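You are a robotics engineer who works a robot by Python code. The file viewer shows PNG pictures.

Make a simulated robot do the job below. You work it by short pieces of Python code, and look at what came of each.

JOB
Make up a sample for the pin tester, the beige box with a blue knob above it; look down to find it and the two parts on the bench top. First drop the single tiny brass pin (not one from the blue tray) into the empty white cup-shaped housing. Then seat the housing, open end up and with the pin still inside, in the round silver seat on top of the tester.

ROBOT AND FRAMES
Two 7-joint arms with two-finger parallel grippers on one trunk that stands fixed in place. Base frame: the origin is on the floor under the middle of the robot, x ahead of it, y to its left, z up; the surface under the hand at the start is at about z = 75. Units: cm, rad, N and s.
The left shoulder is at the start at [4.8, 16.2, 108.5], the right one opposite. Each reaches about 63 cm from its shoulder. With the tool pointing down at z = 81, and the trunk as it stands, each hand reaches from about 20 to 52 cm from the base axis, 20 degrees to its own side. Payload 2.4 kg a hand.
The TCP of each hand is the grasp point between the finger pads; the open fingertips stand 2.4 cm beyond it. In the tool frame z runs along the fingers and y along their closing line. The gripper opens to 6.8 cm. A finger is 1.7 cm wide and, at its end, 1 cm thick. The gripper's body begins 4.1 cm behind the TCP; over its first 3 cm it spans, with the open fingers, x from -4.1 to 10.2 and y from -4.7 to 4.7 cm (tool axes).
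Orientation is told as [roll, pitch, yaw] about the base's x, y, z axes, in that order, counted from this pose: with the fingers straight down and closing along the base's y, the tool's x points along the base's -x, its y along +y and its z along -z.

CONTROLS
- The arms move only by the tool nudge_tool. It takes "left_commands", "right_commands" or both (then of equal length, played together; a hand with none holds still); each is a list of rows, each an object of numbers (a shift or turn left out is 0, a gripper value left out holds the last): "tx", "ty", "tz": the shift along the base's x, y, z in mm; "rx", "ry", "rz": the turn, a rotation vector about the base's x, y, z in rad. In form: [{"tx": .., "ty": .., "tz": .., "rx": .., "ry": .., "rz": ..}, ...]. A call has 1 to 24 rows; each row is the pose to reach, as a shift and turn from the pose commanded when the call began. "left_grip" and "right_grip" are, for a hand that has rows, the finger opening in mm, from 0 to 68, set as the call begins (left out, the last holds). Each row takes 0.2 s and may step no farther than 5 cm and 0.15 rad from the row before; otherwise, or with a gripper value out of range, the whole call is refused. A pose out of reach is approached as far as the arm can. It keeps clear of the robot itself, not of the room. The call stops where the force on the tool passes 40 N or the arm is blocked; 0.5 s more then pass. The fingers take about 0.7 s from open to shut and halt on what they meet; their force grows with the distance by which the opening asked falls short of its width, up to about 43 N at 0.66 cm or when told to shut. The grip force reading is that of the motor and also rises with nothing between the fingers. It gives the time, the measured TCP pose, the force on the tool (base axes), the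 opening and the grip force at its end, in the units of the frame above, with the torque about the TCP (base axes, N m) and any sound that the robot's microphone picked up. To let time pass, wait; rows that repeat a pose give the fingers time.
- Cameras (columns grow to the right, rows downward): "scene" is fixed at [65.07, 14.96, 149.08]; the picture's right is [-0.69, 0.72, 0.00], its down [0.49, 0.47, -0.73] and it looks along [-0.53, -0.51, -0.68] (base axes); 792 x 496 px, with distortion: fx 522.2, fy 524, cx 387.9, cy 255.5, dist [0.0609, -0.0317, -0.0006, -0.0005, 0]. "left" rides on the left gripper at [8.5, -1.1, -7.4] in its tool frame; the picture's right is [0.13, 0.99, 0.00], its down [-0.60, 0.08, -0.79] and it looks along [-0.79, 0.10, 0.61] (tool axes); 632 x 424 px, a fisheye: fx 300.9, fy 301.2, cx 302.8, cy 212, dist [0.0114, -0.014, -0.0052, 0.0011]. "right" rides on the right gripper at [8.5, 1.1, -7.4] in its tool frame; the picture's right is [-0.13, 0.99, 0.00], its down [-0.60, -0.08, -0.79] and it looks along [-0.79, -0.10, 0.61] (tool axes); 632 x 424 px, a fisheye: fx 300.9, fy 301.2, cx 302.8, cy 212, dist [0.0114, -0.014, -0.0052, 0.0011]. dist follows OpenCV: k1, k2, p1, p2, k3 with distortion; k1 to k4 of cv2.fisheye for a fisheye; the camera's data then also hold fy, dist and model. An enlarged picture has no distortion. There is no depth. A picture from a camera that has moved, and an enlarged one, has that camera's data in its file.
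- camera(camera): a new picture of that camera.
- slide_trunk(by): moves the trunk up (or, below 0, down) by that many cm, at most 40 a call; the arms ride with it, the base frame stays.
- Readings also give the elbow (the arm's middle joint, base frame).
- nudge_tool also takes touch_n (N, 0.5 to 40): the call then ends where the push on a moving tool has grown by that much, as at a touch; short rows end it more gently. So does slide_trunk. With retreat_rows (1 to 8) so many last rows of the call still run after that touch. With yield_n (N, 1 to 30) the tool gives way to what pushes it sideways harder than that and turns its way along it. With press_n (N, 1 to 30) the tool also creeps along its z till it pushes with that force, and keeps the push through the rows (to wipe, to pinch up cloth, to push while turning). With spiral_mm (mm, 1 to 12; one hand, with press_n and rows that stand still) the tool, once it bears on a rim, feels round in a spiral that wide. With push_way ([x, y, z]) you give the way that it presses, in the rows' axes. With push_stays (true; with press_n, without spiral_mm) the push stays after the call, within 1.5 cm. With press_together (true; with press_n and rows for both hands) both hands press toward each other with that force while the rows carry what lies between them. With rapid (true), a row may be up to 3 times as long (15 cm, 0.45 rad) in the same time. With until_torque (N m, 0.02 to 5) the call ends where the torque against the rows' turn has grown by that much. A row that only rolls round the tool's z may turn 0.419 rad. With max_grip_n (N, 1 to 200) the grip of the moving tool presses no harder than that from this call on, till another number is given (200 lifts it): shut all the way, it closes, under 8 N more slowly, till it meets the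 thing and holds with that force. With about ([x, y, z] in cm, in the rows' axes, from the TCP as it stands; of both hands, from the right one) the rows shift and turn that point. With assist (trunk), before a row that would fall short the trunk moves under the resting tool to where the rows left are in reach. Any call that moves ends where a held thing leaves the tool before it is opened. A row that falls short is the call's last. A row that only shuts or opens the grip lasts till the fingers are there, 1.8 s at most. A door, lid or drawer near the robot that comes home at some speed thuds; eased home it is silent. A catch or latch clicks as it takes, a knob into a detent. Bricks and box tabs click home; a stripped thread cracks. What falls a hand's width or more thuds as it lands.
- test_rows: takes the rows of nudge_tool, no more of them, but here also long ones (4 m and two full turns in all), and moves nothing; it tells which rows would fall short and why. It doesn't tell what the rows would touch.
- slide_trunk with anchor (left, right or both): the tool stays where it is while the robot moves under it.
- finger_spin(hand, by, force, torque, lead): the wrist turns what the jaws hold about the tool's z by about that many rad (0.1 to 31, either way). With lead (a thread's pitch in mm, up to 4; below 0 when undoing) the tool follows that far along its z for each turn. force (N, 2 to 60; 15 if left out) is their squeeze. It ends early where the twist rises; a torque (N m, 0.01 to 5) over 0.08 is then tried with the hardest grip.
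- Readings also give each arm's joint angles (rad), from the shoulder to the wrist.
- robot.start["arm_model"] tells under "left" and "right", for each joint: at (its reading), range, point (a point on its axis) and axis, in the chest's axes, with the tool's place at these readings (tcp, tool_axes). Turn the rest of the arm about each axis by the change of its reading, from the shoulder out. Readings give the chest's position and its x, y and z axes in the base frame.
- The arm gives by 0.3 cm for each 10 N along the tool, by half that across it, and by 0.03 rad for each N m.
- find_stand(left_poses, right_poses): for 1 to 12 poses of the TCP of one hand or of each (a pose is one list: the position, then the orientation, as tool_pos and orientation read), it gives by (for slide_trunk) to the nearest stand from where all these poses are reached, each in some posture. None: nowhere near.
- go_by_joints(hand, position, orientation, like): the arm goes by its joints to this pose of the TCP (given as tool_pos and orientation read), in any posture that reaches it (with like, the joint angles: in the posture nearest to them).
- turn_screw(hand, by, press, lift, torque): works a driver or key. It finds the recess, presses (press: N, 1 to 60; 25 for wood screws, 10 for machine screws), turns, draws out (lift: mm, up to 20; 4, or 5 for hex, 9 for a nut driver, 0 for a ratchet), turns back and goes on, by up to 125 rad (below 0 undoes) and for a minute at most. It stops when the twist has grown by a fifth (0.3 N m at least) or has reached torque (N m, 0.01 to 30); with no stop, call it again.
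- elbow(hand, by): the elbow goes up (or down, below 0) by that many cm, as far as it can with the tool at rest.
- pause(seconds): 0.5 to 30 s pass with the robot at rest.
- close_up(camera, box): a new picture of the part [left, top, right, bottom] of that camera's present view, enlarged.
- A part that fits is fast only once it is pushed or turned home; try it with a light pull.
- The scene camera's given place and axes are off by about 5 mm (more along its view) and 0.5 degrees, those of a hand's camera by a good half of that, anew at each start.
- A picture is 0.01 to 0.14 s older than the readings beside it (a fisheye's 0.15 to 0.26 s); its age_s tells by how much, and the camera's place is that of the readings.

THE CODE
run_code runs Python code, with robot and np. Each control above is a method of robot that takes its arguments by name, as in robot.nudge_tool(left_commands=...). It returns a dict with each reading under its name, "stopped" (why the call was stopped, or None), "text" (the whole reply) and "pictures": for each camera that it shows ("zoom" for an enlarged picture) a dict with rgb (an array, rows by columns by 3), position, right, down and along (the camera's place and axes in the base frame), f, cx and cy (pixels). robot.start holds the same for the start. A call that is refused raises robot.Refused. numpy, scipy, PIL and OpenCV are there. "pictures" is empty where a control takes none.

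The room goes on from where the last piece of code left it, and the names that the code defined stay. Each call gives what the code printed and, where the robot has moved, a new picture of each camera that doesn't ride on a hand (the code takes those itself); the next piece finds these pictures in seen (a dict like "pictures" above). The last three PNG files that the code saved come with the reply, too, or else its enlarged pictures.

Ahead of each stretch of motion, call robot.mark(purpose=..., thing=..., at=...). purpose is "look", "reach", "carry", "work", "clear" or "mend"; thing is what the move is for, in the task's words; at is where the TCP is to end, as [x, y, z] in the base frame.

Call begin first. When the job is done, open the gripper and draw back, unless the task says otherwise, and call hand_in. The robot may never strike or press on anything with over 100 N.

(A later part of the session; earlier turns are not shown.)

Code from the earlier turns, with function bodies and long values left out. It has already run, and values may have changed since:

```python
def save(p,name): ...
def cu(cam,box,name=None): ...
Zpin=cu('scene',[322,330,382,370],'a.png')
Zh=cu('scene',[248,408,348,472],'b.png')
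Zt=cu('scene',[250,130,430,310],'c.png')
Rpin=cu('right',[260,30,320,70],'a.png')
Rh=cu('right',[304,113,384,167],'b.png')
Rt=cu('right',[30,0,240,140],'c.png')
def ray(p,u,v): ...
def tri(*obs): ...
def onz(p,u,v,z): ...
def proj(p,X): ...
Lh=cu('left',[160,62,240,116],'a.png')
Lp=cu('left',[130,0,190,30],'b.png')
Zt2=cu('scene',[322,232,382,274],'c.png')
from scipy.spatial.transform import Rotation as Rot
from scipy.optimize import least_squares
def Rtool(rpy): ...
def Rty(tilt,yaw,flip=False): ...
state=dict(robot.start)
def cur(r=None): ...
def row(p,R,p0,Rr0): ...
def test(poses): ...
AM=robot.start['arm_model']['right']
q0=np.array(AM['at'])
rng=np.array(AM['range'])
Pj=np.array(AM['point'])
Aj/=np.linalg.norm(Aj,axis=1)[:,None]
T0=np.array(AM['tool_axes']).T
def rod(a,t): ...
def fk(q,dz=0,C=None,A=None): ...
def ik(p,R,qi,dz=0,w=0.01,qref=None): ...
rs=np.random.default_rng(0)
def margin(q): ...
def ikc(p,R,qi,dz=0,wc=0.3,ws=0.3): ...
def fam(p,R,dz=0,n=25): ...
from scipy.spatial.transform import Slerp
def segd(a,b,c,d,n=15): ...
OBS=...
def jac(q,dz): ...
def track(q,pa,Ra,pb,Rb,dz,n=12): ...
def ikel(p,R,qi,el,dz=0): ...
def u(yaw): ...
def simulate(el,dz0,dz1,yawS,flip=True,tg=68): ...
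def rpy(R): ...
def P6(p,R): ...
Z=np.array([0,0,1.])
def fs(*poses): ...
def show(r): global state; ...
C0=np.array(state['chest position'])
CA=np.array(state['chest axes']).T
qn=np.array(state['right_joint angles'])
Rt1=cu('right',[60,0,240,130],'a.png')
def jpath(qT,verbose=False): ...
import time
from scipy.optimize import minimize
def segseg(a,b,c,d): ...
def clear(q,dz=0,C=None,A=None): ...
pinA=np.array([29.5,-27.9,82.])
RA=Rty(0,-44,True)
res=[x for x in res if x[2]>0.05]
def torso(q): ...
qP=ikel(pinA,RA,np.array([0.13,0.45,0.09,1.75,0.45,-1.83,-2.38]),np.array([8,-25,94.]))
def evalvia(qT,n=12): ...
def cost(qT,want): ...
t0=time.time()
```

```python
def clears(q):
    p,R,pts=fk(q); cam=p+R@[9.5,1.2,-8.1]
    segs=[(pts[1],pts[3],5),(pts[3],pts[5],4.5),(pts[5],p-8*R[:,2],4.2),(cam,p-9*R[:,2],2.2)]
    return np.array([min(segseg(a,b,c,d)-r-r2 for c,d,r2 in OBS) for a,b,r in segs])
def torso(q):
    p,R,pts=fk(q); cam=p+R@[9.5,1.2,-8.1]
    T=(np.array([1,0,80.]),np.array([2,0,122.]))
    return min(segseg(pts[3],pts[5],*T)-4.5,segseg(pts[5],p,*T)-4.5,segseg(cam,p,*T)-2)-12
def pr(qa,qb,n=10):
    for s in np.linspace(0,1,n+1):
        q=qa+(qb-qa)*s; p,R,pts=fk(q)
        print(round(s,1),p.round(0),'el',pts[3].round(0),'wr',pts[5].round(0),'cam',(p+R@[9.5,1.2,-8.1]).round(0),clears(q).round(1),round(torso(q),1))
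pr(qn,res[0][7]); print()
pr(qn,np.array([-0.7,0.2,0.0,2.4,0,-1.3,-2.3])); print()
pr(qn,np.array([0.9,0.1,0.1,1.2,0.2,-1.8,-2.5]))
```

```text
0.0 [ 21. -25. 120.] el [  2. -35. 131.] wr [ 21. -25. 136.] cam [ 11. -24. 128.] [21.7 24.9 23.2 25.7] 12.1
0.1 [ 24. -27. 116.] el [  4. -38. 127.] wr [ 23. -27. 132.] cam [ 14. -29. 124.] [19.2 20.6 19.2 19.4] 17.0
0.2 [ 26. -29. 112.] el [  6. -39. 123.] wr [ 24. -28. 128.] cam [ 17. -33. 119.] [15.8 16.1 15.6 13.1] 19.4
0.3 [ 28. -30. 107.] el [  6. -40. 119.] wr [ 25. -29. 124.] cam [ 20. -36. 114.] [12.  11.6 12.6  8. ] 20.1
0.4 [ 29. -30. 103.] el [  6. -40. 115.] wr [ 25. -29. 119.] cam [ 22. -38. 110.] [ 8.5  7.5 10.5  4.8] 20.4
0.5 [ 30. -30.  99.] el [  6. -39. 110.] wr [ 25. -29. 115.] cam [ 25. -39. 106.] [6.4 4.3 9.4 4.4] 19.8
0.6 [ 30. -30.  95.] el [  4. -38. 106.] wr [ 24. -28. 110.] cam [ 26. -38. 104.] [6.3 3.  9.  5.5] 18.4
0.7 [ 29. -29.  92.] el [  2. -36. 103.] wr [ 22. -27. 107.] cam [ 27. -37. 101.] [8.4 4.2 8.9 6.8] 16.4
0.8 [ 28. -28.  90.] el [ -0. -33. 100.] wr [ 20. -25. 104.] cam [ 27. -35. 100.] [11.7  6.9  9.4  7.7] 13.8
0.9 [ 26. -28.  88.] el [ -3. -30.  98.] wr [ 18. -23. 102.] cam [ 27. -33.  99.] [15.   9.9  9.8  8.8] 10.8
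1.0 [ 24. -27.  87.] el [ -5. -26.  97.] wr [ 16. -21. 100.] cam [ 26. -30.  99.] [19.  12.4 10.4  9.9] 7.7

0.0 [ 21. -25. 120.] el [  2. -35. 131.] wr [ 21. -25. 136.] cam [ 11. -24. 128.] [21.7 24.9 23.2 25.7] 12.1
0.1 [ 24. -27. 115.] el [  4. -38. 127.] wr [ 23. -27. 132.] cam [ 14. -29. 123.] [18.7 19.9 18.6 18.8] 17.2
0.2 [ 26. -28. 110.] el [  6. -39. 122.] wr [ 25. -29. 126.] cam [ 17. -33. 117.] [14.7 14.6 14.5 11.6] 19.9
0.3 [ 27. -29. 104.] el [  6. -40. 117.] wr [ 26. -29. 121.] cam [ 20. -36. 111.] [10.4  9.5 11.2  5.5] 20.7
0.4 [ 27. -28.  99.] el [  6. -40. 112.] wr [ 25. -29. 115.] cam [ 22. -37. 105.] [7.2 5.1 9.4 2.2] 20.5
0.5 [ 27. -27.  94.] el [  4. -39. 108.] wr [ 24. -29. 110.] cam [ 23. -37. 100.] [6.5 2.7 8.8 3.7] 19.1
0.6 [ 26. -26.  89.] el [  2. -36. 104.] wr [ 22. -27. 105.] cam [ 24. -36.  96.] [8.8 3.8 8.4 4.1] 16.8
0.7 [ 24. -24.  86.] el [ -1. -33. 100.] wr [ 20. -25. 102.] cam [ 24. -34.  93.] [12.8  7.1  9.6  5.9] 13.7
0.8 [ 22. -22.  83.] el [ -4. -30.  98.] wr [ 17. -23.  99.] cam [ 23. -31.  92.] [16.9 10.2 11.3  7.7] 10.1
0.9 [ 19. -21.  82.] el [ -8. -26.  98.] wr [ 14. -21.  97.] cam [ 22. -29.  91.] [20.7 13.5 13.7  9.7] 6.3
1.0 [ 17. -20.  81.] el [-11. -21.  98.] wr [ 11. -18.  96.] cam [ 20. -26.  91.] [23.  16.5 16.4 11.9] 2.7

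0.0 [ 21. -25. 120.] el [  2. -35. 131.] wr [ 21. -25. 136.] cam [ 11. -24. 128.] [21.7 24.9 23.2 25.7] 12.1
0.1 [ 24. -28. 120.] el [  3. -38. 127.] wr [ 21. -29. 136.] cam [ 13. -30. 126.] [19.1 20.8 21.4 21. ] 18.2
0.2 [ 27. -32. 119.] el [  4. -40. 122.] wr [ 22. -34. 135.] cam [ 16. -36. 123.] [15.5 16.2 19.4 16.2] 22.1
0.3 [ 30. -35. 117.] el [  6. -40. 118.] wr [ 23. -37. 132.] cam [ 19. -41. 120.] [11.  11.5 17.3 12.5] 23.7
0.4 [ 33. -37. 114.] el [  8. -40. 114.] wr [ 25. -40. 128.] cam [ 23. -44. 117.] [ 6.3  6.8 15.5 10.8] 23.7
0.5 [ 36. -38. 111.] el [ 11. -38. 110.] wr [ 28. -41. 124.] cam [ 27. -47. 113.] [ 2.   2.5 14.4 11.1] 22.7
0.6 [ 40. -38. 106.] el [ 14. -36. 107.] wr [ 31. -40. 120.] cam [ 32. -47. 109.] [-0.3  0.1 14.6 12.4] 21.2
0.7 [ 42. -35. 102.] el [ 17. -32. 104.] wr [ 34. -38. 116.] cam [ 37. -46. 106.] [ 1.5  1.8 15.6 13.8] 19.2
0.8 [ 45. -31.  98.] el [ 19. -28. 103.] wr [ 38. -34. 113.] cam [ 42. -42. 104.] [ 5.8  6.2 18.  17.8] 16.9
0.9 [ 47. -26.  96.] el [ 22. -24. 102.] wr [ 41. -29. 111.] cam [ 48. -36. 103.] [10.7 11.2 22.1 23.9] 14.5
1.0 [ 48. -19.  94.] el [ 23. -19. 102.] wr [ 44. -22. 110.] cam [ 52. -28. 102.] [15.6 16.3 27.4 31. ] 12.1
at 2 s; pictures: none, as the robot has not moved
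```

```python
def rodv(a,t):
    K=np.array([[0,-a[2],a[1]],[a[2],0,-a[0]],[-a[1],a[0],0]]); return np.eye(3)+np.sin(t)[:,None,None]*K+(1-np.cos(t))[:,None,None]*(K@K)
def fkv(Q):
    n=len(Q); R=np.tile(np.eye(3),(n,1,1)); t=np.zeros((n,3)); pts=[]
    for i in range(7):
        pts.append(R@Pj[i]+t); Ri=rodv(Aj[i],Q[:,i]-q0[i]); t=np.einsum('nij,nj->ni',R,Pj[i]-Ri@Pj[i])+t; R=R@Ri
    p=R@np.array(AM['tcp'])+t
    return C0+p@CA.T, CA@R@T0, [C0+x@CA.T for x in pts]
def ssv(a,b,c,d):
    s=np.linspace(0,1,10)[None,:,None]; P=a[:,None]+(b-a)[:,None]*s; v=d-c; t=np.clip((P-c)@v/(v@v),0,1)[...,None]
    return np.linalg.norm(P-c-t*v,axis=2).min(1)
def evalv(QT):
    n=len(QT); s1=np.linspace(0,1,15)[1:]; s2=np.linspace(0,1,6)[1:]
    Q=np.concatenate([qn+(QT-qn)[:,None]*s1[None,:,None],QT[:,None]+(qP-QT)[:,None]*s2[None,:,None]],1); m=Q.shape[1]
    p,R,pts=fkv(Q.reshape(-1,7)); cam=p+R@np.array([9.5,1.2,-8.1]); z=R[:,:,2]
    segs=[(pts[1],pts[3],5),(pts[3],pts[5],4.5),(pts[5],p-8*z,4.2),(cam,p-9*z,2.2)]
    c=np.min([ssv(a,b,cc,d)-r-r2 for a,b,r in segs for cc,d,r2 in OBS],0).reshape(n,m).min(1)
    T=(np.array([1,0,80.]),np.array([2,0,122.]))
    t=(np.min([ssv(pts[3],pts[5],*T)-4.5,ssv(pts[5],p,*T)-4.5,ssv(cam,p,*T)-2],0)-12).reshape(n,m).min(1)
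    P=p.reshape(n,m,3); L=np.linalg.norm(np.diff(P,axis=1),axis=2).sum(1)+np.linalg.norm(P[:,0]-fk(qn)[0],axis=1)
    return c,t,L,P[:,:,2].min(1),P[:,13]
for want in (4.0,4.8):
    mu=np.array([-0.2,0.5,0,2.3,0.2,-1.6,-2.2]); sd=np.array([.4,.4,.4,.2,.5,.3,.4])
    for it in range(14):
        QT=np.clip(rs.normal(mu,sd,(700,7)),rng[:,0]+0.12,rng[:,1]-0.12)
        c,t,L,zm,pv=evalv(QT)
        J=10*np.maximum(0,want-c)+5*np.maximum(0,6-t)+0.3*L+1.5*np.abs(QT-qP).sum(1)+5*np.maximum(0,81.9-zm)
        i=np.argsort(J)[:50]; mu=QT[i].mean(0); sd=QT[i].std(0)*1.1+0.005
    b=i[0]; p,R,pts=fk(QT[b]); print(want,QT[b].round(2),'c %.1f t %.1f L %.1f'%(c[b],t[b],L[b]),p.round(1),R[:,2].round(2),pts[3].round(0))
    pr(qn,QT[b]); 
```

```text
4.0 [-0.24  1.01  0.19  2.39  0.76 -1.85 -2.46] c 3.8 t 9.2 L 43.4 [ 24.1 -30.6  93. ] [ 0.16 -0.26 -0.95] [  2. -37. 104.]
0.0 [ 21. -25. 120.] el [  2. -35. 131.] wr [ 21. -25. 136.] cam [ 11. -24. 128.] [21.7 24.9 23.2 25.7] 12.1
0.1 [ 22. -27. 117.] el [  4. -37. 129.] wr [ 22. -26. 134.] cam [ 13. -28. 125.] [20.1 22.  20.3 21.3] 16.4
0.2 [ 23. -28. 114.] el [  5. -38. 126.] wr [ 23. -27. 131.] cam [ 15. -32. 123.] [18.1 19.  17.6 16.8] 18.3
0.3 [ 24. -29. 111.] el [  6. -39. 123.] wr [ 24. -28. 128.] cam [ 18. -36. 120.] [15.8 16.  15.1 13.1] 19.0
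0.4 [ 25. -30. 108.] el [  6. -40. 121.] wr [ 25. -28. 125.] cam [ 21. -38. 117.] [13.2 13.  12.8 10.6] 19.4
0.5 [ 26. -31. 105.] el [  6. -40. 118.] wr [ 25. -28. 122.] cam [ 24. -39. 115.] [10.7 10.2 10.8  9.3] 19.6
0.6 [ 26. -31. 103.] el [  6. -40. 115.] wr [ 25. -28. 119.] cam [ 27. -39. 112.] [8.5 7.6 9.2 9.3] 19.5
0.7 [ 26. -31. 100.] el [  6. -40. 112.] wr [ 24. -28. 116.] cam [ 29. -38. 110.] [7.  5.5 8.2 9.5] 19.1
0.8 [ 26. -31.  97.] el [  5. -39. 109.] wr [ 23. -28. 113.] cam [ 31. -36. 107.] [6.3 4.1 7.6 9.5] 18.4
0.9 [ 25. -31.  95.] el [  4. -38. 106.] wr [ 23. -27. 111.] cam [ 32. -34. 105.] [6.8 3.8 7.5 9.6] 17.3
1.0 [ 24. -31.  93.] el [  2. -37. 104.] wr [ 21. -26. 109.] cam [ 32. -31. 103.] [8.1 4.4 7.7 9.7] 16.0
4.8 [-0.24  1.01  0.18  2.39  0.66 -1.81 -2.53] c 3.8 t 9.2 L 43.6 [ 25.2 -31.5  93.4] [ 0.23 -0.32 -0.92] [  2. -37. 104.]
0.0 [ 21. -25. 120.] el [  2. -35. 131.] wr [ 21. -25. 136.] cam [ 11. -24. 128.] [21.7 24.9 23.2 25.7] 12.1
0.1 [ 22. -27. 117.] el [  4. -37. 129.] wr [ 22. -26. 134.] cam [ 13. -28. 125.] [20.1 22.  20.3 21.2] 16.5
0.2 [ 24. -28. 114.] el [  5. -38. 126.] wr [ 23. -27. 131.] cam [ 15. -33. 123.] [18.1 19.  17.6 16.6] 18.5
0.3 [ 25. -30. 111.] el [  6. -39. 123.] wr [ 24. -28. 128.] cam [ 18. -36. 120.] [15.8 16.  15.  13.1] 19.0
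0.4 [ 26. -31. 108.] el [  6. -40. 121.] wr [ 25. -28. 125.] cam [ 21. -38. 117.] [13.3 13.1 12.8 10.7] 19.4
0.5 [ 26. -31. 105.] el [  6. -40. 118.] wr [ 25. -28. 122.] cam [ 25. -39. 115.] [10.7 10.2 10.8  9.8] 19.6
0.6 [ 27. -32. 103.] el [  6. -40. 115.] wr [ 25. -28. 119.] cam [ 28. -39. 113.] [8.5 7.6 9.3 9.9] 19.5
0.7 [ 27. -32. 100.] el [  6. -40. 112.] wr [ 24. -28. 116.] cam [ 30. -38. 110.] [ 7.   5.5  8.2 10. ] 19.1
0.8 [ 26. -32.  98.] el [  5. -39. 109.] wr [ 23. -28. 113.] cam [ 32. -36. 108.] [6.4 4.1 7.6 9.8] 18.3
0.9 [ 26. -32.  95.] el [  4. -38. 106.] wr [ 23. -27. 111.] cam [ 32. -33. 106.] [6.7 3.8 7.4 9.6] 17.3
1.0 [ 25. -31.  93.] el [  2. -37. 104.] wr [ 21. -26. 109.] cam [ 32. -31. 104.] [8.1 4.4 7.6 9.6] 16.0
at 2 s; pictures: none, as the robot has not moved
```

```python
qV=np.array([-0.36,0.66,0.15,2.39,0.40,-1.66,-2.38])
c,t,L,zm,pv=evalv(qV[None]); pV,RV,pts=fk(qV); print(c,t,L,pV.round(1),RV[:,2].round(2),pts[3].round(1))
q2,cm,mm=track(qV,pV,RV,pinA,RA,0); print(q2.round(2),cm,mm,fk(q2)[2][3].round(0))
if c[0]>3.2:
    robot.mark(purpose='reach',thing='tiny brass pin',at=[29.5,-27.9,77.7])
    r=robot.go_by_joints(hand='right',position=[float(x) for x in pV],orientation=rpy(RV),like=[float(x) for x in qV]); show(r)
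    R1=robot.camera(camera='right')['pictures']['right']; save(R1,'a.png')
```

```text
[3.16333303] [9.16231718] [44.75672761] [ 23.9 -27.6  87.7] [ 0.3  -0.19 -0.94] [ -1.7 -31.2  98.5]
[ 0.12  0.53  0.02  1.75  0.54 -1.79 -2.3 ] 5.856430713479193 0.16761362289186676 [  7. -28.  96.]
at 2 s; pictures: none, as the robot has not moved
```

```python
qV=np.array([-0.33,0.82,0.17,2.39,0.52,-1.72,-2.36])
c,t,L,zm,pv=evalv(qV[None]); pV,RV,pts=fk(qV); print(c,t,L,pV.round(1),RV[:,2].round(2),pts[3].round(1))
q2,cm,mm=track(qV,pV,RV,pinA,RA,0); print(q2.round(2),cm,mm,fk(q2)[2][3].round(0))
if c[0]>3.3 and cm>3.3:
    robot.mark(purpose='reach',thing='tiny brass pin',at=[29.5,-27.9,77.7])
    r=robot.go_by_joints(hand='right',position=[float(x) for x in pV],orientation=rpy(RV),like=[float(x) for x in qV]); show(r)
    R1=robot.camera(camera='right')['pictures']['right']; save(R1,'a.png')
```

```text
[3.39036661] [9.16231718] [44.19286416] [ 24.2 -29.4  89.6] [ 0.25 -0.24 -0.94] [ -0.1 -34.  100.8]
[ 0.12  0.59 -0.04  1.75  0.6  -1.75 -2.24] 5.122359888938909 0.16890935249441075 [  7. -29.  97.]
stopped: None
t 5.1
right_tool_pos [24.14, -29.38, 89.71]
right_orientation [0.136, 0.326, 2.804]
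right_contact_force [-0.2, -0.2, 0.0]
right_ft_torque [0.02, 0.0, -0.01]
right_grip_width 6.79
right_grasp_force 0.0
right_joint angles [-0.36, 0.874, 0.155, 2.405, 0.543, -1.688, -2.299]
right_elbow [0.11, -34.45, 101.82]
chest position [2.22, -0.26, 116.66]
chest axes [[0.9972, 0.0001, -0.0749], [0.0, 1.0, 0.0019], [0.0749, -0.0019, 0.9972]]
[]
at 5 s; pictures: scene, a.png
```

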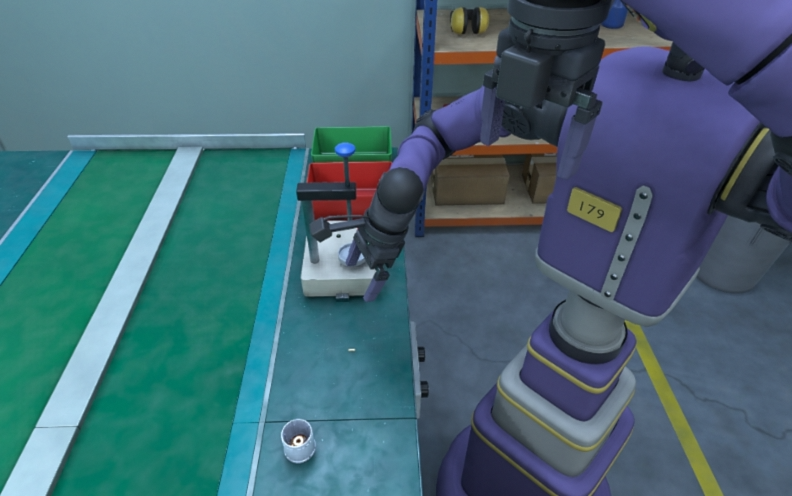

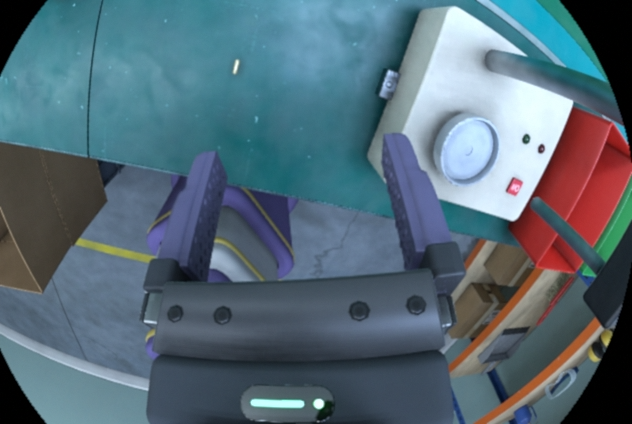

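```python
st1=state
R1pin=cu('right',[206,37,266,97],'a.png')
R1seat=cu('right',[415,95,555,205],'b.png')
R1f=cu('right',[160,110,460,300],'c.png')
for p in (R1pin,R1seat,R1f): print({k:v for k,v in p.items() if k!='rgb'})
print(proj(R1pin,[29.53,-27.92,75.41]),proj(R1seat,[17.02,-40.37,81.68]))
```

```text
{'position': array([ 29.57, -31.32,  99.51]), 'right': array([-0.4832, -0.8713,  0.0861]), 'down': array([-0.7115,  0.4481,  0.5413]), 'along': array([-0.5102,  0.2002, -0.8364]), 'f': 2256.1, 'cx': 887.9, 'cy': 1541.1, 'age_s': 0.201}
{'position': array([ 29.57, -31.32,  99.51]), 'right': array([-0.4832, -0.8713,  0.0861]), 'down': array([-0.7115,  0.4481,  0.5413]), 'along': array([-0.5102,  0.2002, -0.8364]), 'f': 772.6, 'cx': -301.8, 'cy': 541.4, 'age_s': 0.201}
{'position': array([ 29.57, -31.32,  99.51]), 'right': array([-0.4832, -0.8713,  0.0861]), 'down': array([-0.7115,  0.4481,  0.5413]), 'along': array([-0.5102,  0.2002, -0.8364]), 'f': 556.5, 'cx': 297.7, 'cy': 331.8, 'age_s': 0.201}
[345.12687254 297.94657883] [189.95320804 352.15946245]
at 5 s; pictures: a.png, b.png, c.png
```

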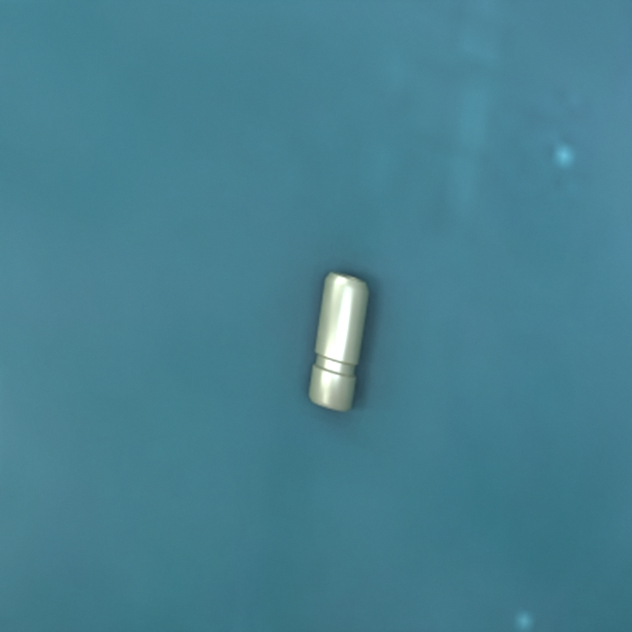

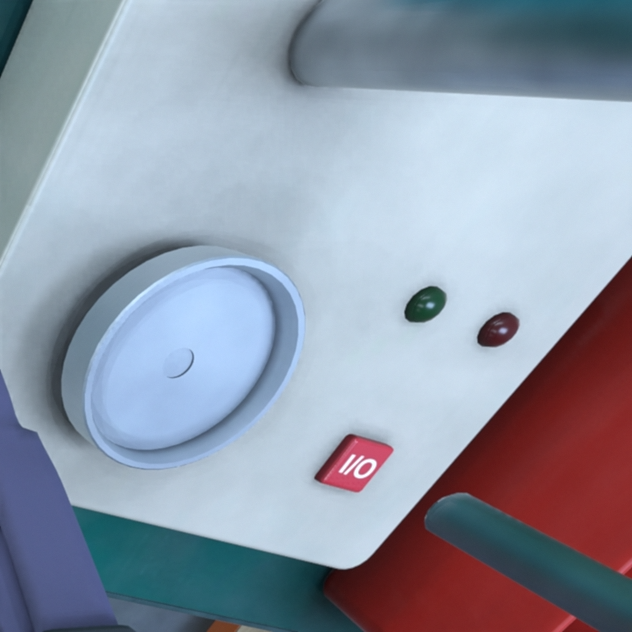

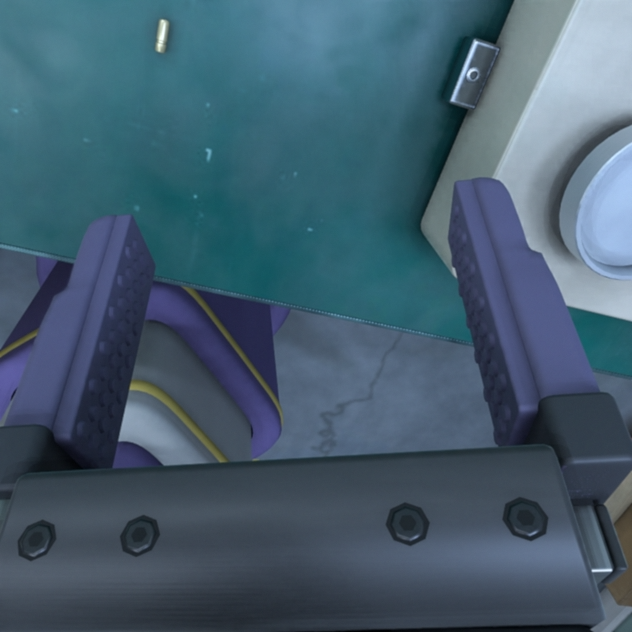

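```python
OB=[]
def add(cam,p,**kw):
    for k,v in kw.items(): OB.append((cam,p,k,np.array(v,float)))
add('r',Rpin,pin=(315,316),s1=(167,347),s2=(279,118))
add('r',Rh,donut=(304,328),rim=(312,390),s3=(358,154),s4=(548,436))
add('r',Rt,seat=(517,398),sw=(403,275),red=(382,334),green=(423,364),scr=(585,451))
add('r',Rt1,seat=(490,205),sw=(350,37),red=(316,116),green=(368,157),scr=(581,284))
add('r',R1pin,pin=(339,341),s1=(564,155),s2=(524,621))
add('r',R1seat,seat=(178,362),green=(426,304),red=(498,329),sw=(357,465))
add('r',R1f,scr=(473,74))
add('s',Zpin,pin=(393,249),s1=(252,162),s2=(539,131))
add('s',Zt2,seat=(399,266),green=(237,45))
add('s',Zt,sw=(454,276),red=(393,268),scr=(402,458))
add('s',Zh,donut=(398,256),rim=(384,197),s3=(584,251))
add('l',Lp,pin=(289,164),s1=(165,156))
add('l',Lh,donut=(337,334),rim=(318,378),s3=(391,195),s4=(596,510))
def corr(p,e):
    M=np.array([p['right'],p['down'],p['along']],float).T
    M2=M@Rot.from_rotvec(e[3:]).as_matrix(); d=dict(p); d['position']=p['position']+M@e[:3]; d['right'],d['down'],d['along']=M2.T; return d
FING=[]
pt,Rtl=cur(st1)
for loc,uv in [((0.85,3.4,2.4),(131,215)),((-0.85,3.4,2.4),(155,265)),((0.85,-3.4,2.4),(455,183)),((-0.85,-3.4,2.4),(448,238))]:
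    print(loc,proj(R1f,pt+Rtl@np.array(loc)).round(1),uv)
def BA(verbose=True):
    global E,PT
    names=sorted({o[2] for o in OB}); X0=np.array([tri(*[(o[1],*o[3]) for o in OB if o[2]==n])[0] for n in names])
    sig={'r':[.25]*3+[.005]*3,'s':[.4,.4,.7]+[.008]*3,'l':[.25]*3+[.005]*3}
    def f(x):
        E={c:x[6*i:6*i+6] for i,c in enumerate('rsl')}; X=dict(zip(names,x[18:].reshape(-1,3))); out=[E[c]/sig[c] for c in 'rsl']
        for c,p,n,uv in OB:
            o,d=ray(corr(p,E[c]),*uv); v=X[n]-o; out.append((v-d*(v@d))/(0.02+0.0012*np.linalg.norm(v)))
        return np.concatenate(out)
    s=least_squares(f,np.r_[np.zeros(18),X0.ravel()],loss='soft_l1')
    E={c:s.x[6*i:6*i+6] for i,c in enumerate('rsl')}; PT=dict(zip(names,s.x[18:].reshape(-1,3)))
    if verbose:
        for c in E: print(c,E[c].round(4))
        for n in names: print(n,PT[n].round(2))
        rr=s.fun[18:].reshape(-1,3); print([(o[0],o[2],round(float(np.linalg.norm(x)),1)) for o,x in zip(OB,rr) if np.linalg.norm(x)>0.8])
BA()
for loc in [(0.85,3.4,2.4),(-0.85,3.4,2.4),(0.85,-3.4,2.4),(-0.85,-3.4,2.4)]: print(loc,proj(corr(R1f,E['r']),pt+Rtl@np.array(loc)).round(1))
c=corr(R1pin,E['r']); a=onz(c,347,276,PT['pin'][2]); b=onz(c,330,408,PT['pin'][2]); print(a,b,np.linalg.norm(a-b),np.degrees(np.arctan2(*(a-b)[1::-1])))
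print('dia',np.linalg.norm(onz(c,318,335,PT['pin'][2])-onz(c,362,342,PT['pin'][2])))
```

```text
(0.85, 3.4, 2.4) [455.6 177.9] (131, 215)
(-0.85, 3.4, 2.4) [449. 237.] (155, 265)
(0.85, -3.4, 2.4) [146.6 210.9] (455, 183)
(-0.85, -3.4, 2.4) [170.1 263.8] (448, 238)
r [ 0.0926 -0.1146  0.2475  0.0097  0.0024 -0.0016]
s [ 0.0108  0.0251  0.1302 -0.0014  0.0013  0.0031]
l [ 0.0497  0.0593 -0.5878  0.0008 -0.0023  0.0015]
donut [ 46.68 -20.67  76.89]
green [ 14.04 -47.46  79.91]
pin [ 29.36 -27.86  75.  ]
red [ 12.11 -49.38  79.89]
rim [ 46.7  -20.68  79.11]
s1 [ 29.59 -30.5   74.81]
s2 [ 26.42 -27.96  74.83]
s3 [ 43.65 -19.22  74.8 ]
s4 [ 52.68 -14.33  74.74]
scr [ 22.35 -37.76  75.9 ]
seat [ 16.87 -40.37  81.2 ]
sw [  9.76 -45.27  80.08]
[('r', 'seat', 0.8), ('r', 'seat', 2.4)]
(0.85, 3.4, 2.4) [452.9 186.2]
(-0.85, 3.4, 2.4) [446.4 246. ]
(0.85, -3.4, 2.4) [138.4 218.9]
(-0.85, -3.4, 2.4) [162.8 272.5]
[ 29.75162518 -28.24202516  75.00095828] [ 28.93691475 -27.45283079  75.00095828] 1.1342754787165314 -44.08857484047972
dia 0.4034394817628267
at 5 s; pictures: none, as the robot has not moved
```

```python
from scipy.interpolate import CubicSpline
def mkrows(wps,n,start=None,ease=True):
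    p0,Rr0=start or cur()
    P=np.array([p0]+[np.array(w[0],float) for w in wps]); Rs=Rot.from_matrix([Rr0]+[w[1] for w in wps])
    seg=np.maximum(np.linalg.norm(np.diff(P,axis=0),axis=1),[ (Rs[i+1]*Rs[i].inv()).magnitude()*15 for i in range(len(wps))])+1e-6
    S=np.r_[0,np.cumsum(seg)]/seg.sum(); S[-1]=1
    from scipy.interpolate import PchipInterpolator
    cs=PchipInterpolator(S,P); sl=Slerp(S,Rs)
    t=np.linspace(0,1,n+1)[1:]; s=np.clip(0.45*t+0.55*(3*t**2-2*t**3),0,1) if ease else t
    poses=[(cs(x),sl(x).as_matrix()) for x in s]
    return [row(p,R,p0,Rr0) for p,R in poses],poses
def chk(rows):
    a=np.array([[0]*6]+[[r[k] for k in ('tx','ty','tz','rx','ry','rz')] for r in rows]); 
    Rs=Rot.from_rotvec(a[:,3:]); print('max step mm',np.linalg.norm(np.diff(a[:,:3],axis=0),axis=1).max().round(1),'rad',max((Rs[i+1]*Rs[i].inv()).magnitude() for i in range(len(rows))).round(3))
    t=robot.test_rows(right_commands=rows)['text']; print(t); return t
def predict(poses,verbose=True):
    q=np.array(state['right_joint angles']); p,R=cur(); off=fk(q)[0]-p; cm=99;mm=9
    for pb,Rb in poses:
        q,c,m=track(q,p+off,R,pb+off,Rb,0,n=1); p,R=pb,Rb; cm=min(cm,c); mm=min(mm,m)
    print('pred q',q.round(2),'clr %.1f m %.2f'%(cm,mm),'elbow',fk(q)[2][3].round(1)); return cm,mm
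RA=Rty(0,-44,True)
rows,poses=mkrows([([28.6,-28.1,83.0],Rty(4,-42,True)),([29.36,-27.86,79.3],RA)],8)
t=chk(rows); cm,mm=predict(poses)
if 'short' not in t and cm>3.3:
    r=robot.nudge_tool(right_commands=rows,right_grip=14); show(r); st2=r
    R2=robot.camera(camera='right')['pictures']['right']; save(R2,'a.png')
    R2z=cu('right',[250,130,350,230],'b.png')
```

```text
Traceback (most recent call last):
  File "code24", line 24, in <module>
    t=chk(rows); cm,mm=predict(poses)
  File "code24", line 15, in chk
    Rs=Rot.from_rotvec(a[:,3:]); print('max step mm',np.linalg.norm(np.diff(a[:,:3],axis=0),axis=1).max().round(1),'rad',max((Rs[i+1]*Rs[i].inv()).magnitude() for i in range(len(rows))).round(3))
                                                                                                                         ^^^^^^^^^^^^^^^^^^^^^^^^^^^^^^^^^^^^^^^^^^^^^^^^^^^^^^^^^^^^^^^^^^^^^^
AttributeError: 'float' object has no attribute 'round'
at 5 s; pictures: none, as the robot has not moved
```

```python
def chk(rows):
    a=np.array([[0]*6]+[[r[k] for k in ('tx','ty','tz','rx','ry','rz')] for r in rows],float)
    Rs=Rot.from_rotvec(a[:,3:]); print('max step mm %.1f rad %.3f'%(np.linalg.norm(np.diff(a[:,:3],axis=0),axis=1).max(),max((Rs[i+1]*Rs[i].inv()).magnitude() for i in range(len(rows)))))
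    t=robot.test_rows(right_commands=rows)['text']; print(t); return t
t=chk(rows); cm,mm=predict(poses)
if 'would fall short' not in t and cm>3.3:
    r=robot.nudge_tool(right_commands=rows,right_grip=14); show(r); st2=r
    R2=robot.camera(camera='right')['pictures']['right']; save(R2,'a.png')
    R2z=cu('right',[250,100,350,200],'b.png')
```

```text
max step mm 18.6 rad 0.107
every row is in reach
pred q [ 0.1   0.61 -0.11  1.68  0.61 -1.62 -2.22] clr 5.0 m 0.17 elbow [  7.  -29.6  96.8]
stopped: None
t 7.2
right_tool_pos [29.31, -27.87, 79.16]
right_orientation [0.003, -0.001, 2.371]
right_contact_force [0.2, 0.3, 0.4]
right_ft_torque [0.02, -0.02, 0.01]
right_grip_width 1.43
right_grasp_force 0.1
right_joint angles [0.098, 0.607, -0.11, 1.686, 0.602, -1.628, -2.217]
right_elbow [6.77, -29.61, 97.03]
chest position [2.22, -0.15, 116.68]
chest axes [[0.9971, 0.0002, -0.0757], [0.0, 1.0, 0.0018], [0.0757, -0.0018, 0.9971]]
["right joints allow a turn about the tool's z of: [4.887, -1.047]"]
at 7 s; pictures: scene, a.png, b.png
```

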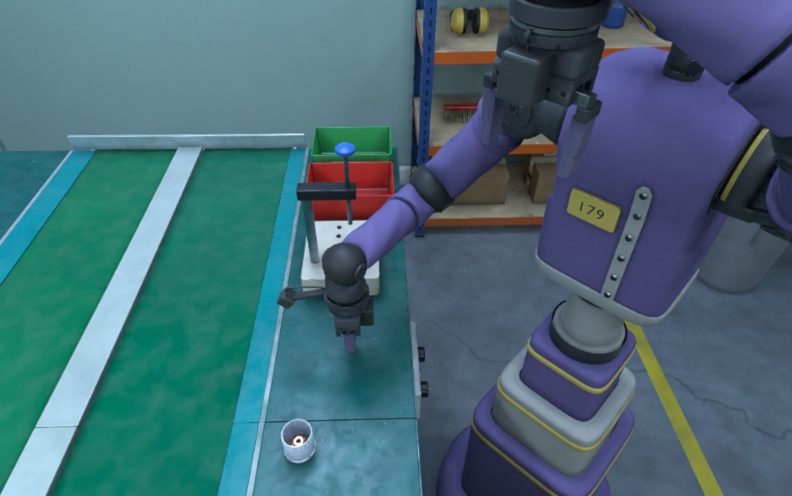

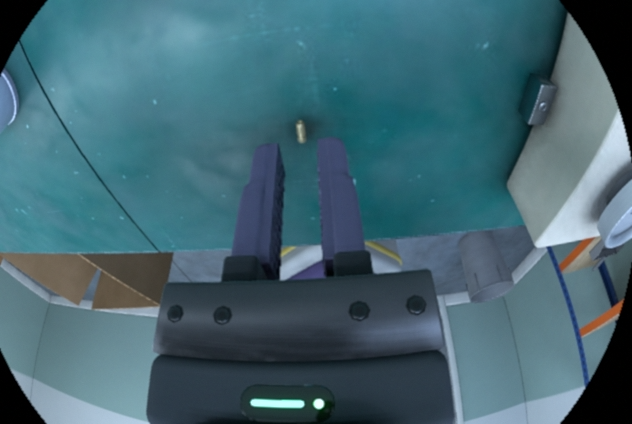

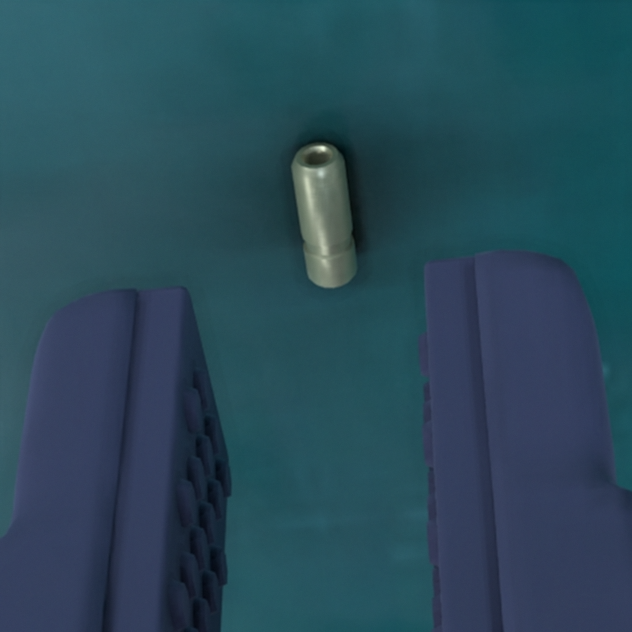

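```python
add('r',R2z,pin=(324,216))
R2s=cu('right',[470,20,570,130],'a.png')
R2w=cu('right',[270,40,380,130],'b.png')
BA()
pt,Rtl=cur(st2); c=corr(R2z,E['r'])
def totool(X,st=None):
    p,R=cur(st); return R.T@(X-p)
zt=pt[2]-2.4
for uv in ((186,288),(425,263)): print('tip corner',totool(onz(c,*uv,zt)).round(2))
print('pin',totool(PT['pin']).round(2))
for z in (74.8,75.0,75.2): print(z,totool(onz(c,316,156,z)).round(2),totool(onz(c,331,270,z)).round(2), 'dia',np.linalg.norm(onz(c,297,208,z)-onz(c,350,202,z)).round(3))
for n in ('s1','s2','scr'): print(n,proj(corr(R2w,E['r']),PT[n]).round(0),proj(corr(R2s,E['r']),PT[n]).round(0))
```

```text
r [ 0.0277 -0.0995  0.2455  0.0094  0.0039 -0.0006]
s [ 0.0126  0.0123  0.2331 -0.0013  0.0013  0.003 ]
l [ 0.0478  0.0733 -0.6128  0.0006 -0.0023  0.0013]
donut [ 46.65 -20.66  76.99]
green [ 14.07 -47.39  79.99]
pin [ 29.34 -27.84  75.09]
red [ 12.15 -49.31  79.97]
rim [ 46.67 -20.66  79.2 ]
s1 [ 29.59 -30.48  74.9 ]
s2 [ 26.42 -27.94  74.9 ]
s3 [ 43.62 -19.2   74.9 ]
s4 [ 52.62 -14.32  74.87]
scr [ 22.36 -37.72  75.98]
seat [ 16.9  -40.33  81.26]
sw [  9.8  -45.21  80.16]
[('r', 'seat', 2.5)]
tip corner [ 0.77 -0.89  2.4 ]
tip corner [0.77 0.74 2.4 ]
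pin [ 0.01 -0.05  4.07]
74.8 [ 0.34 -0.06  4.36] [-0.74 -0.08  4.36] dia 0.418
75.0 [ 0.48 -0.04  4.16] [-0.58 -0.06  4.16] dia 0.411
75.2 [ 0.62 -0.02  3.96] [-0.43 -0.05  3.96] dia 0.404
s1 [357. 366.] [-333.  511.]
s2 [410. 744.] [-311.  669.]
scr [1838.  285.] [290. 477.]
at 7 s; pictures: a.png, b.png
```

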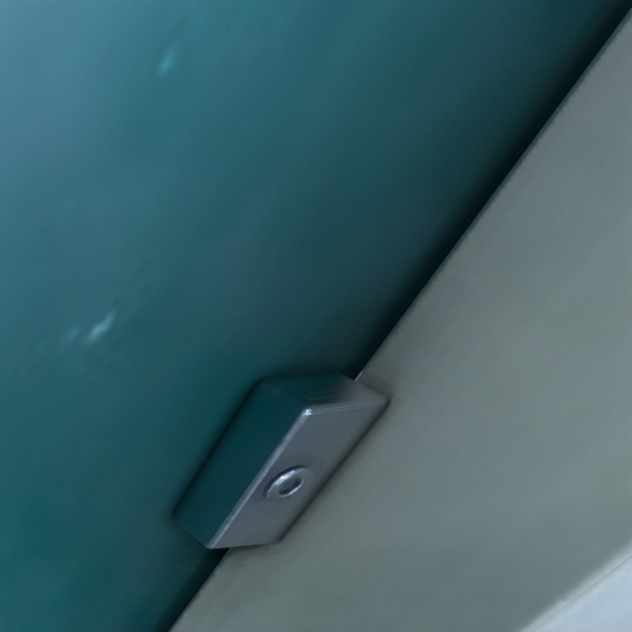

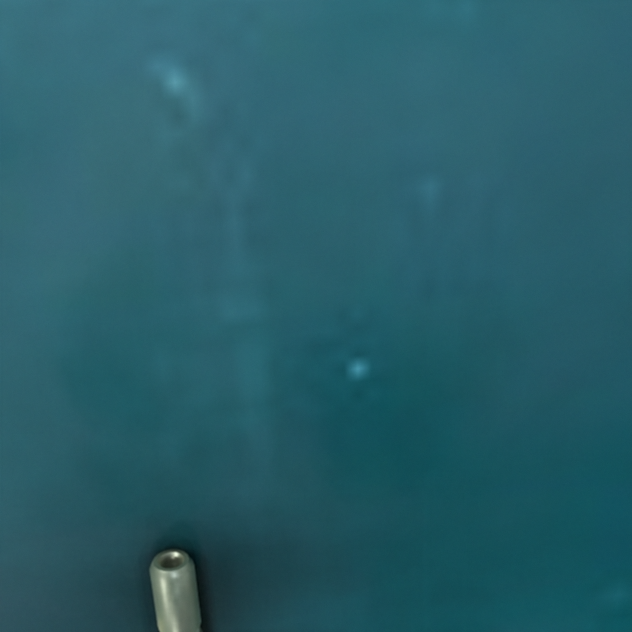

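```python
add('r',R2w,s1=(357,369)); add('r',R2s,scr=(289,486))
rows=[dict(tz=z) for z in (-5,-10,-14,-16.5,-18,-19,-20,-21,-22)]
r=robot.nudge_tool(right_commands=rows,touch_n=2.0); show(r); st3=r
R3z=cu('right',[250,100,350,200],'b.png')
```

```text
stopped: stopped in row 7 (right hand): the force on the tool changed by as much as was asked; the commanded pose now lies on the row's line, as far along as the tool got
t 9.1
right_tool_pos [29.52, -27.94, 77.55]
right_orientation [0.003, -0.001, 2.371]
right_contact_force [0.3, 0.5, 1.2]
right_ft_torque [-0.01, 0.01, 0.02]
right_grip_width 1.43
right_grasp_force 0.0
right_joint angles [0.108, 0.588, -0.138, 1.606, 0.583, -1.559, -2.239]
right_elbow [7.33, -29.63, 96.65]
chest position [2.22, -0.15, 116.68]
chest axes [[0.9971, 0.0001, -0.0756], [0.0, 1.0, 0.0018], [0.0756, -0.0018, 0.9971]]
["right joints allow a turn about the tool's z of: [5.585, -1.047]", "stopped in row 7 (right hand): the force on the tool changed by as much as was asked; the commanded pose now lies on the row's line, as far along as the tool got"]
at 9 s; pictures: scene, b.png
```

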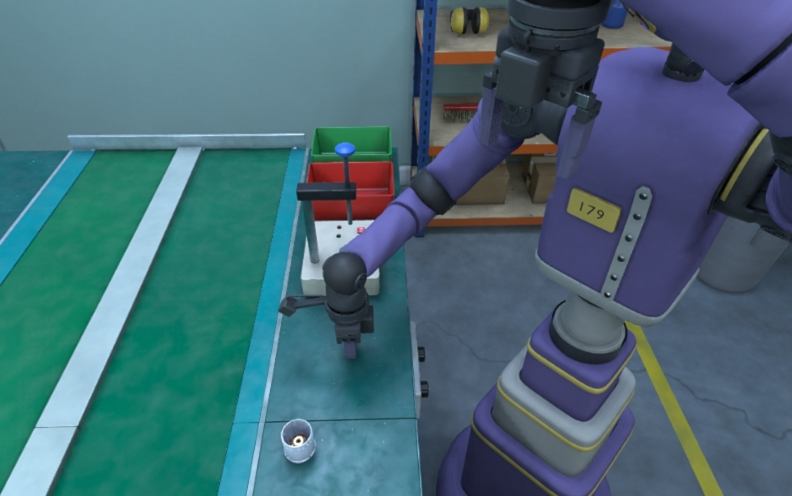

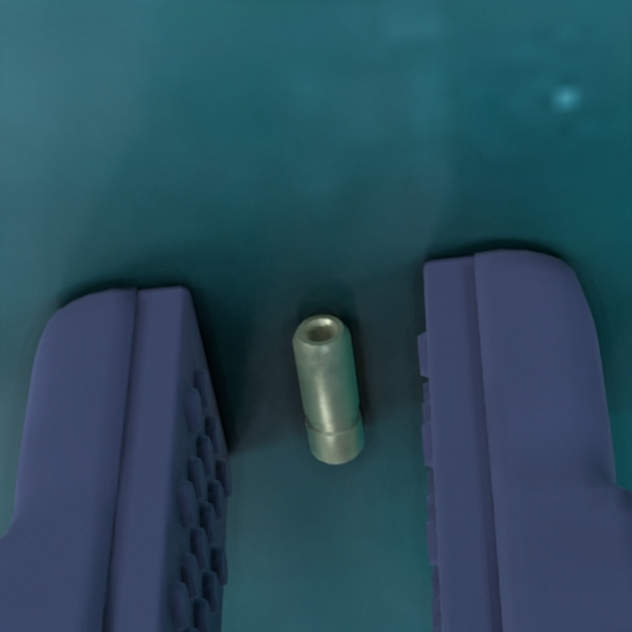

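```python
r=robot.nudge_tool(right_commands=[dict(tz=0.2)],right_grip=0,max_grip_n=12); show(r); st4=r
R4z=cu('right',[250,100,350,200],'b.png')
```

```text
stopped: None
t 10.6
right_tool_pos [29.47, -27.91, 77.56]
right_orientation [0.003, 0.001, 2.371]
right_contact_force [0.2, -0.4, -0.3]
right_ft_torque [0.04, 0.03, 0.0]
right_grip_width 0.29
right_grasp_force 22.0
right_joint angles [0.105, 0.59, -0.138, 1.609, 0.581, -1.559, -2.236]
right_elbow [6.95, -29.45, 96.66]
chest position [2.22, -0.15, 116.68]
chest axes [[0.9971, 0.0001, -0.0756], [0.0, 1.0, 0.0018], [0.0756, -0.0018, 0.9971]]
["right joints allow a turn about the tool's z of: [5.585, -1.047]"]
at 11 s; pictures: scene, b.png
```

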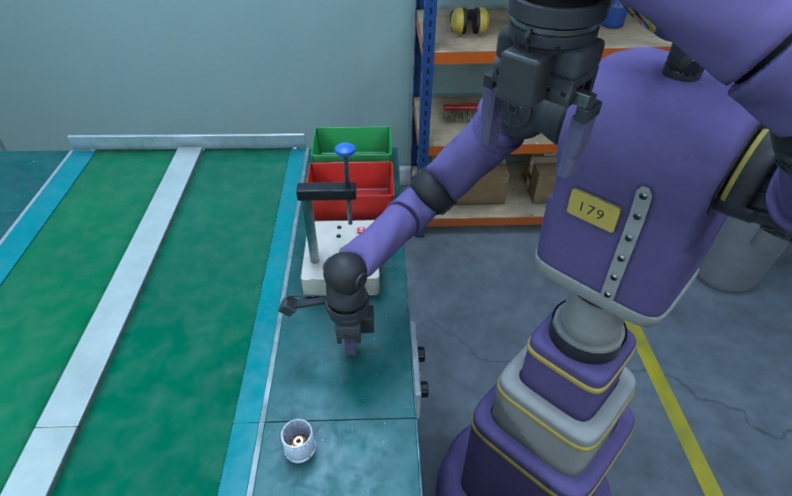

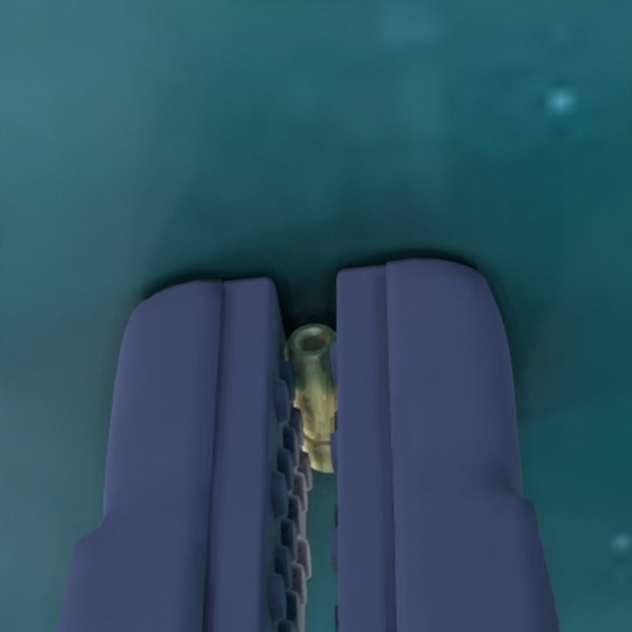

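```python
Hc=np.array([46.65,-20.66,0]); RD=Rty(14,-30,True)
def tcp_for_tip(tip,R): return np.array(tip)-2.2*R[:,2]
pH=tcp_for_tip(Hc+81.8*Z,RD); print(pH)
p,R=cur()
rows,poses=mkrows([(p+[0.2,0.1,2.2],R),(p+[5,2.2,6.3],Rty(4,-40,True)),(pH+[-4,-1.6,0.8],Rty(12,-32,True)),(pH,RD)],12)
t=chk(rows); cm,mm=predict(poses)
if 'would fall short' not in t and cm>3.3:
    robot.mark(purpose='carry',thing='tiny brass pin',at=[float(x) for x in tcp_for_tip(Hc+79*Z,RD)])
    r=robot.nudge_tool(right_commands=rows); show(r); st5=r
    R5=robot.camera(camera='right')['pictures']['right']; save(R5,'a.png')
    R5z=cu('right',[220,50,390,220],'b.png')
    Z5=cu('scene',[238,385,358,475],'c.png')
```

```text
[ 46.18907688 -20.39388591  83.9346506 ]
max step mm 23.7 rad 0.053
every row is in reach
pred q [ 0.78  0.32 -0.48  1.1   0.37 -1.48 -2.37] clr 5.1 m 0.25 elbow [ 20.5 -22.5 100.4]
stopped: None
t 14.0
right_tool_pos [46.18, -20.44, 83.61]
right_orientation [0.005, 0.244, 2.623]
right_contact_force [0.6, 0.4, -0.1]
right_ft_torque [-0.01, -0.01, 0.0]
right_grip_width 0.29
right_grasp_force 22.1
right_joint angles [0.78, 0.33, -0.511, 1.1, 0.384, -1.47, -2.349]
right_elbow [20.43, -22.48, 100.57]
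chest position [2.44, -0.16, 116.82]
chest axes [[0.9971, 0.0001, -0.0767], [0.0, 1.0, 0.0012], [0.0767, -0.0012, 0.9971]]
["right joints allow a turn about the tool's z of: [6.109, -0.873]"]
at 14 s; pictures: scene, a.png, b.png, c.png
```

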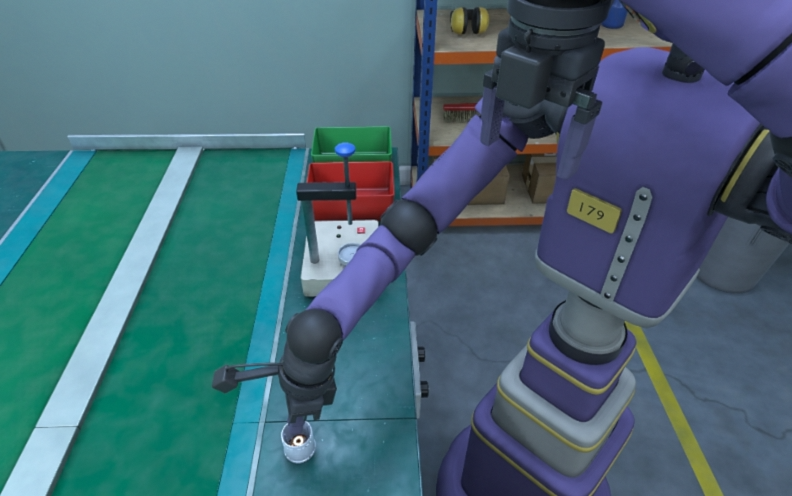

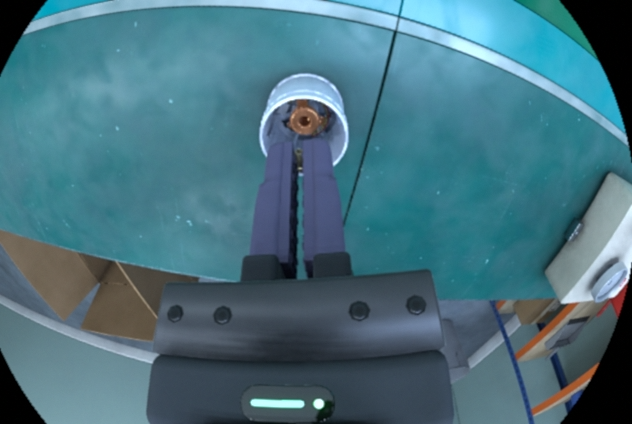

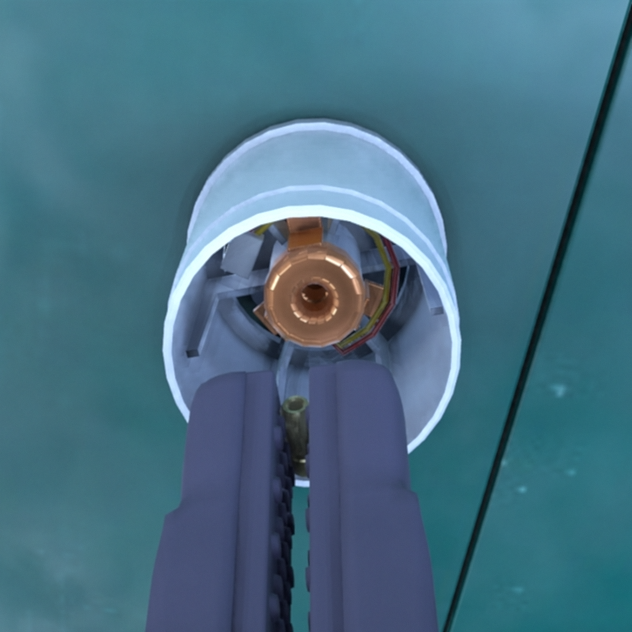

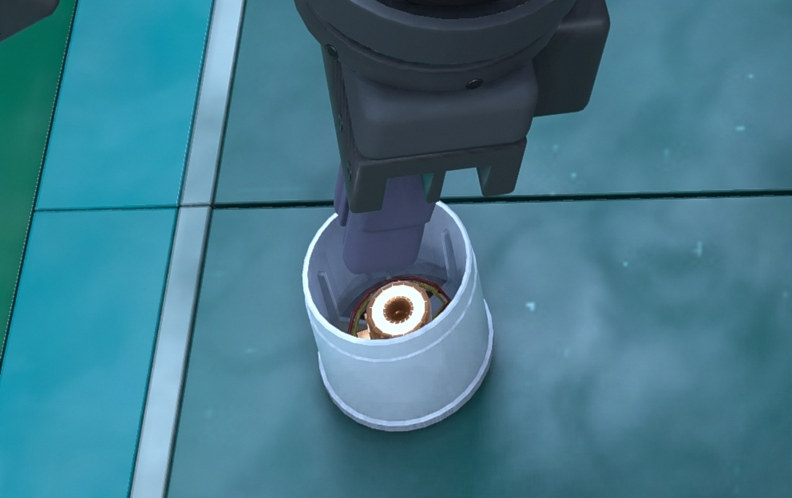

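```python
add('r',R5z,donut=(314,297))
add('r',R3z,s1=(567,97)); add('r',R3z,pin=(328,390))
BA()
def fitcirc(views,x0):
    def f(x):
        out=[]
        for cam,p,pts in views:
            c=corr(p,E[cam])
            for uv in pts:
                X=onz(c,*uv,x[2]); out.append(np.hypot(*(X[:2]-x[:2]))-x[3])
        return out
    s=least_squares(f,x0); return s.x.round(2),np.abs(s.fun).max().round(3)
vR=('r',R5z,[(163,345),(172,290),(215,235),(310,205),(400,232),(452,290),(462,345),(440,420),(300,487),(180,410)])
vS=('s',Zh,[(264,215),(290,140),(400,88),(470,112),(503,180),(470,265),(370,306),(290,275)])
vR0=('r',Rh,[(216,403),(245,342),(322,315),(385,335),(408,380),(380,435),(305,464),(240,445)])
print('rim',fitcirc([vR,vS,vR0],[46.6,-20.6,79.3,2.3]))
for z in (79.2,79.45): 
    c=corr(R5z,E['r']); P=np.array([onz(c,*uv,z)[:2] for uv in vR[2]]); s=least_squares(lambda x:np.hypot(*(P-x[:2]).T)-x[2],[46,-20,2]); print(z,s.x.round(2))
p,R=cur(); print('tip',p+2.4*R[:,2])
c=corr(R5z,E['r'])
def onplane(c,uv,p0,n):
    o,d=ray(c,*uv); return o+d*((p0-o)@n)/(d@n)
for uv in ((270,372),(310,366),(200,385),(395,375)): print(totool(onplane(c,uv,p+2.4*R[:,2],R[:,2])).round(2))
for uv in ((186,505),(412,492),(165,515)): print('step',totool(onplane(c,uv,p+0.85*R[:,0],R[:,0])).round(2))
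```

```text
r [ 0.0706 -0.0747  0.175   0.0084  0.0025 -0.0005]
s [ 0.0031 -0.0098  0.33   -0.0011  0.0014  0.0042]
l [ 0.0309  0.0763 -0.576   0.0001 -0.0039  0.0021]
donut [ 46.61 -20.72  77.1 ]
green [ 14.04 -47.4   80.04]
pin [ 29.35 -27.85  75.13]
red [ 12.12 -49.31  80.03]
rim [ 46.63 -20.69  79.32]
s1 [ 29.58 -30.49  74.96]
s2 [ 26.42 -27.94  75.  ]
s3 [ 43.6  -19.23  75.02]
s4 [ 52.55 -14.37  75.05]
scr [ 22.36 -37.67  76.2 ]
seat [ 16.88 -40.33  81.33]
sw [  9.78 -45.21  80.22]
[('r', 'donut', 0.9), ('r', 'scr', 1.1), ('r', 'seat', 2.5), ('r', 'scr', 0.9), ('r', 'pin', 0.9), ('r', 's1', 0.9)]
rim (array([ 46.62, -20.7 ,  79.42,   2.16]), np.float64(0.084))
79.2 [ 46.48 -20.66   2.22]
79.45 [ 46.57 -20.73   2.18]
tip [ 46.67761803 -20.73780452  81.28111856]
[ 0.68 -0.35  2.4 ]
[0.71 0.16 2.4 ]
[ 0.59 -1.27  2.4 ]
[0.43 1.2  2.4 ]
step [ 0.85 -1.21  0.04]
step [ 0.85  1.27 -0.07]
step [ 0.85 -1.44 -0.09]
at 14 s; pictures: none, as the robot has not moved
```

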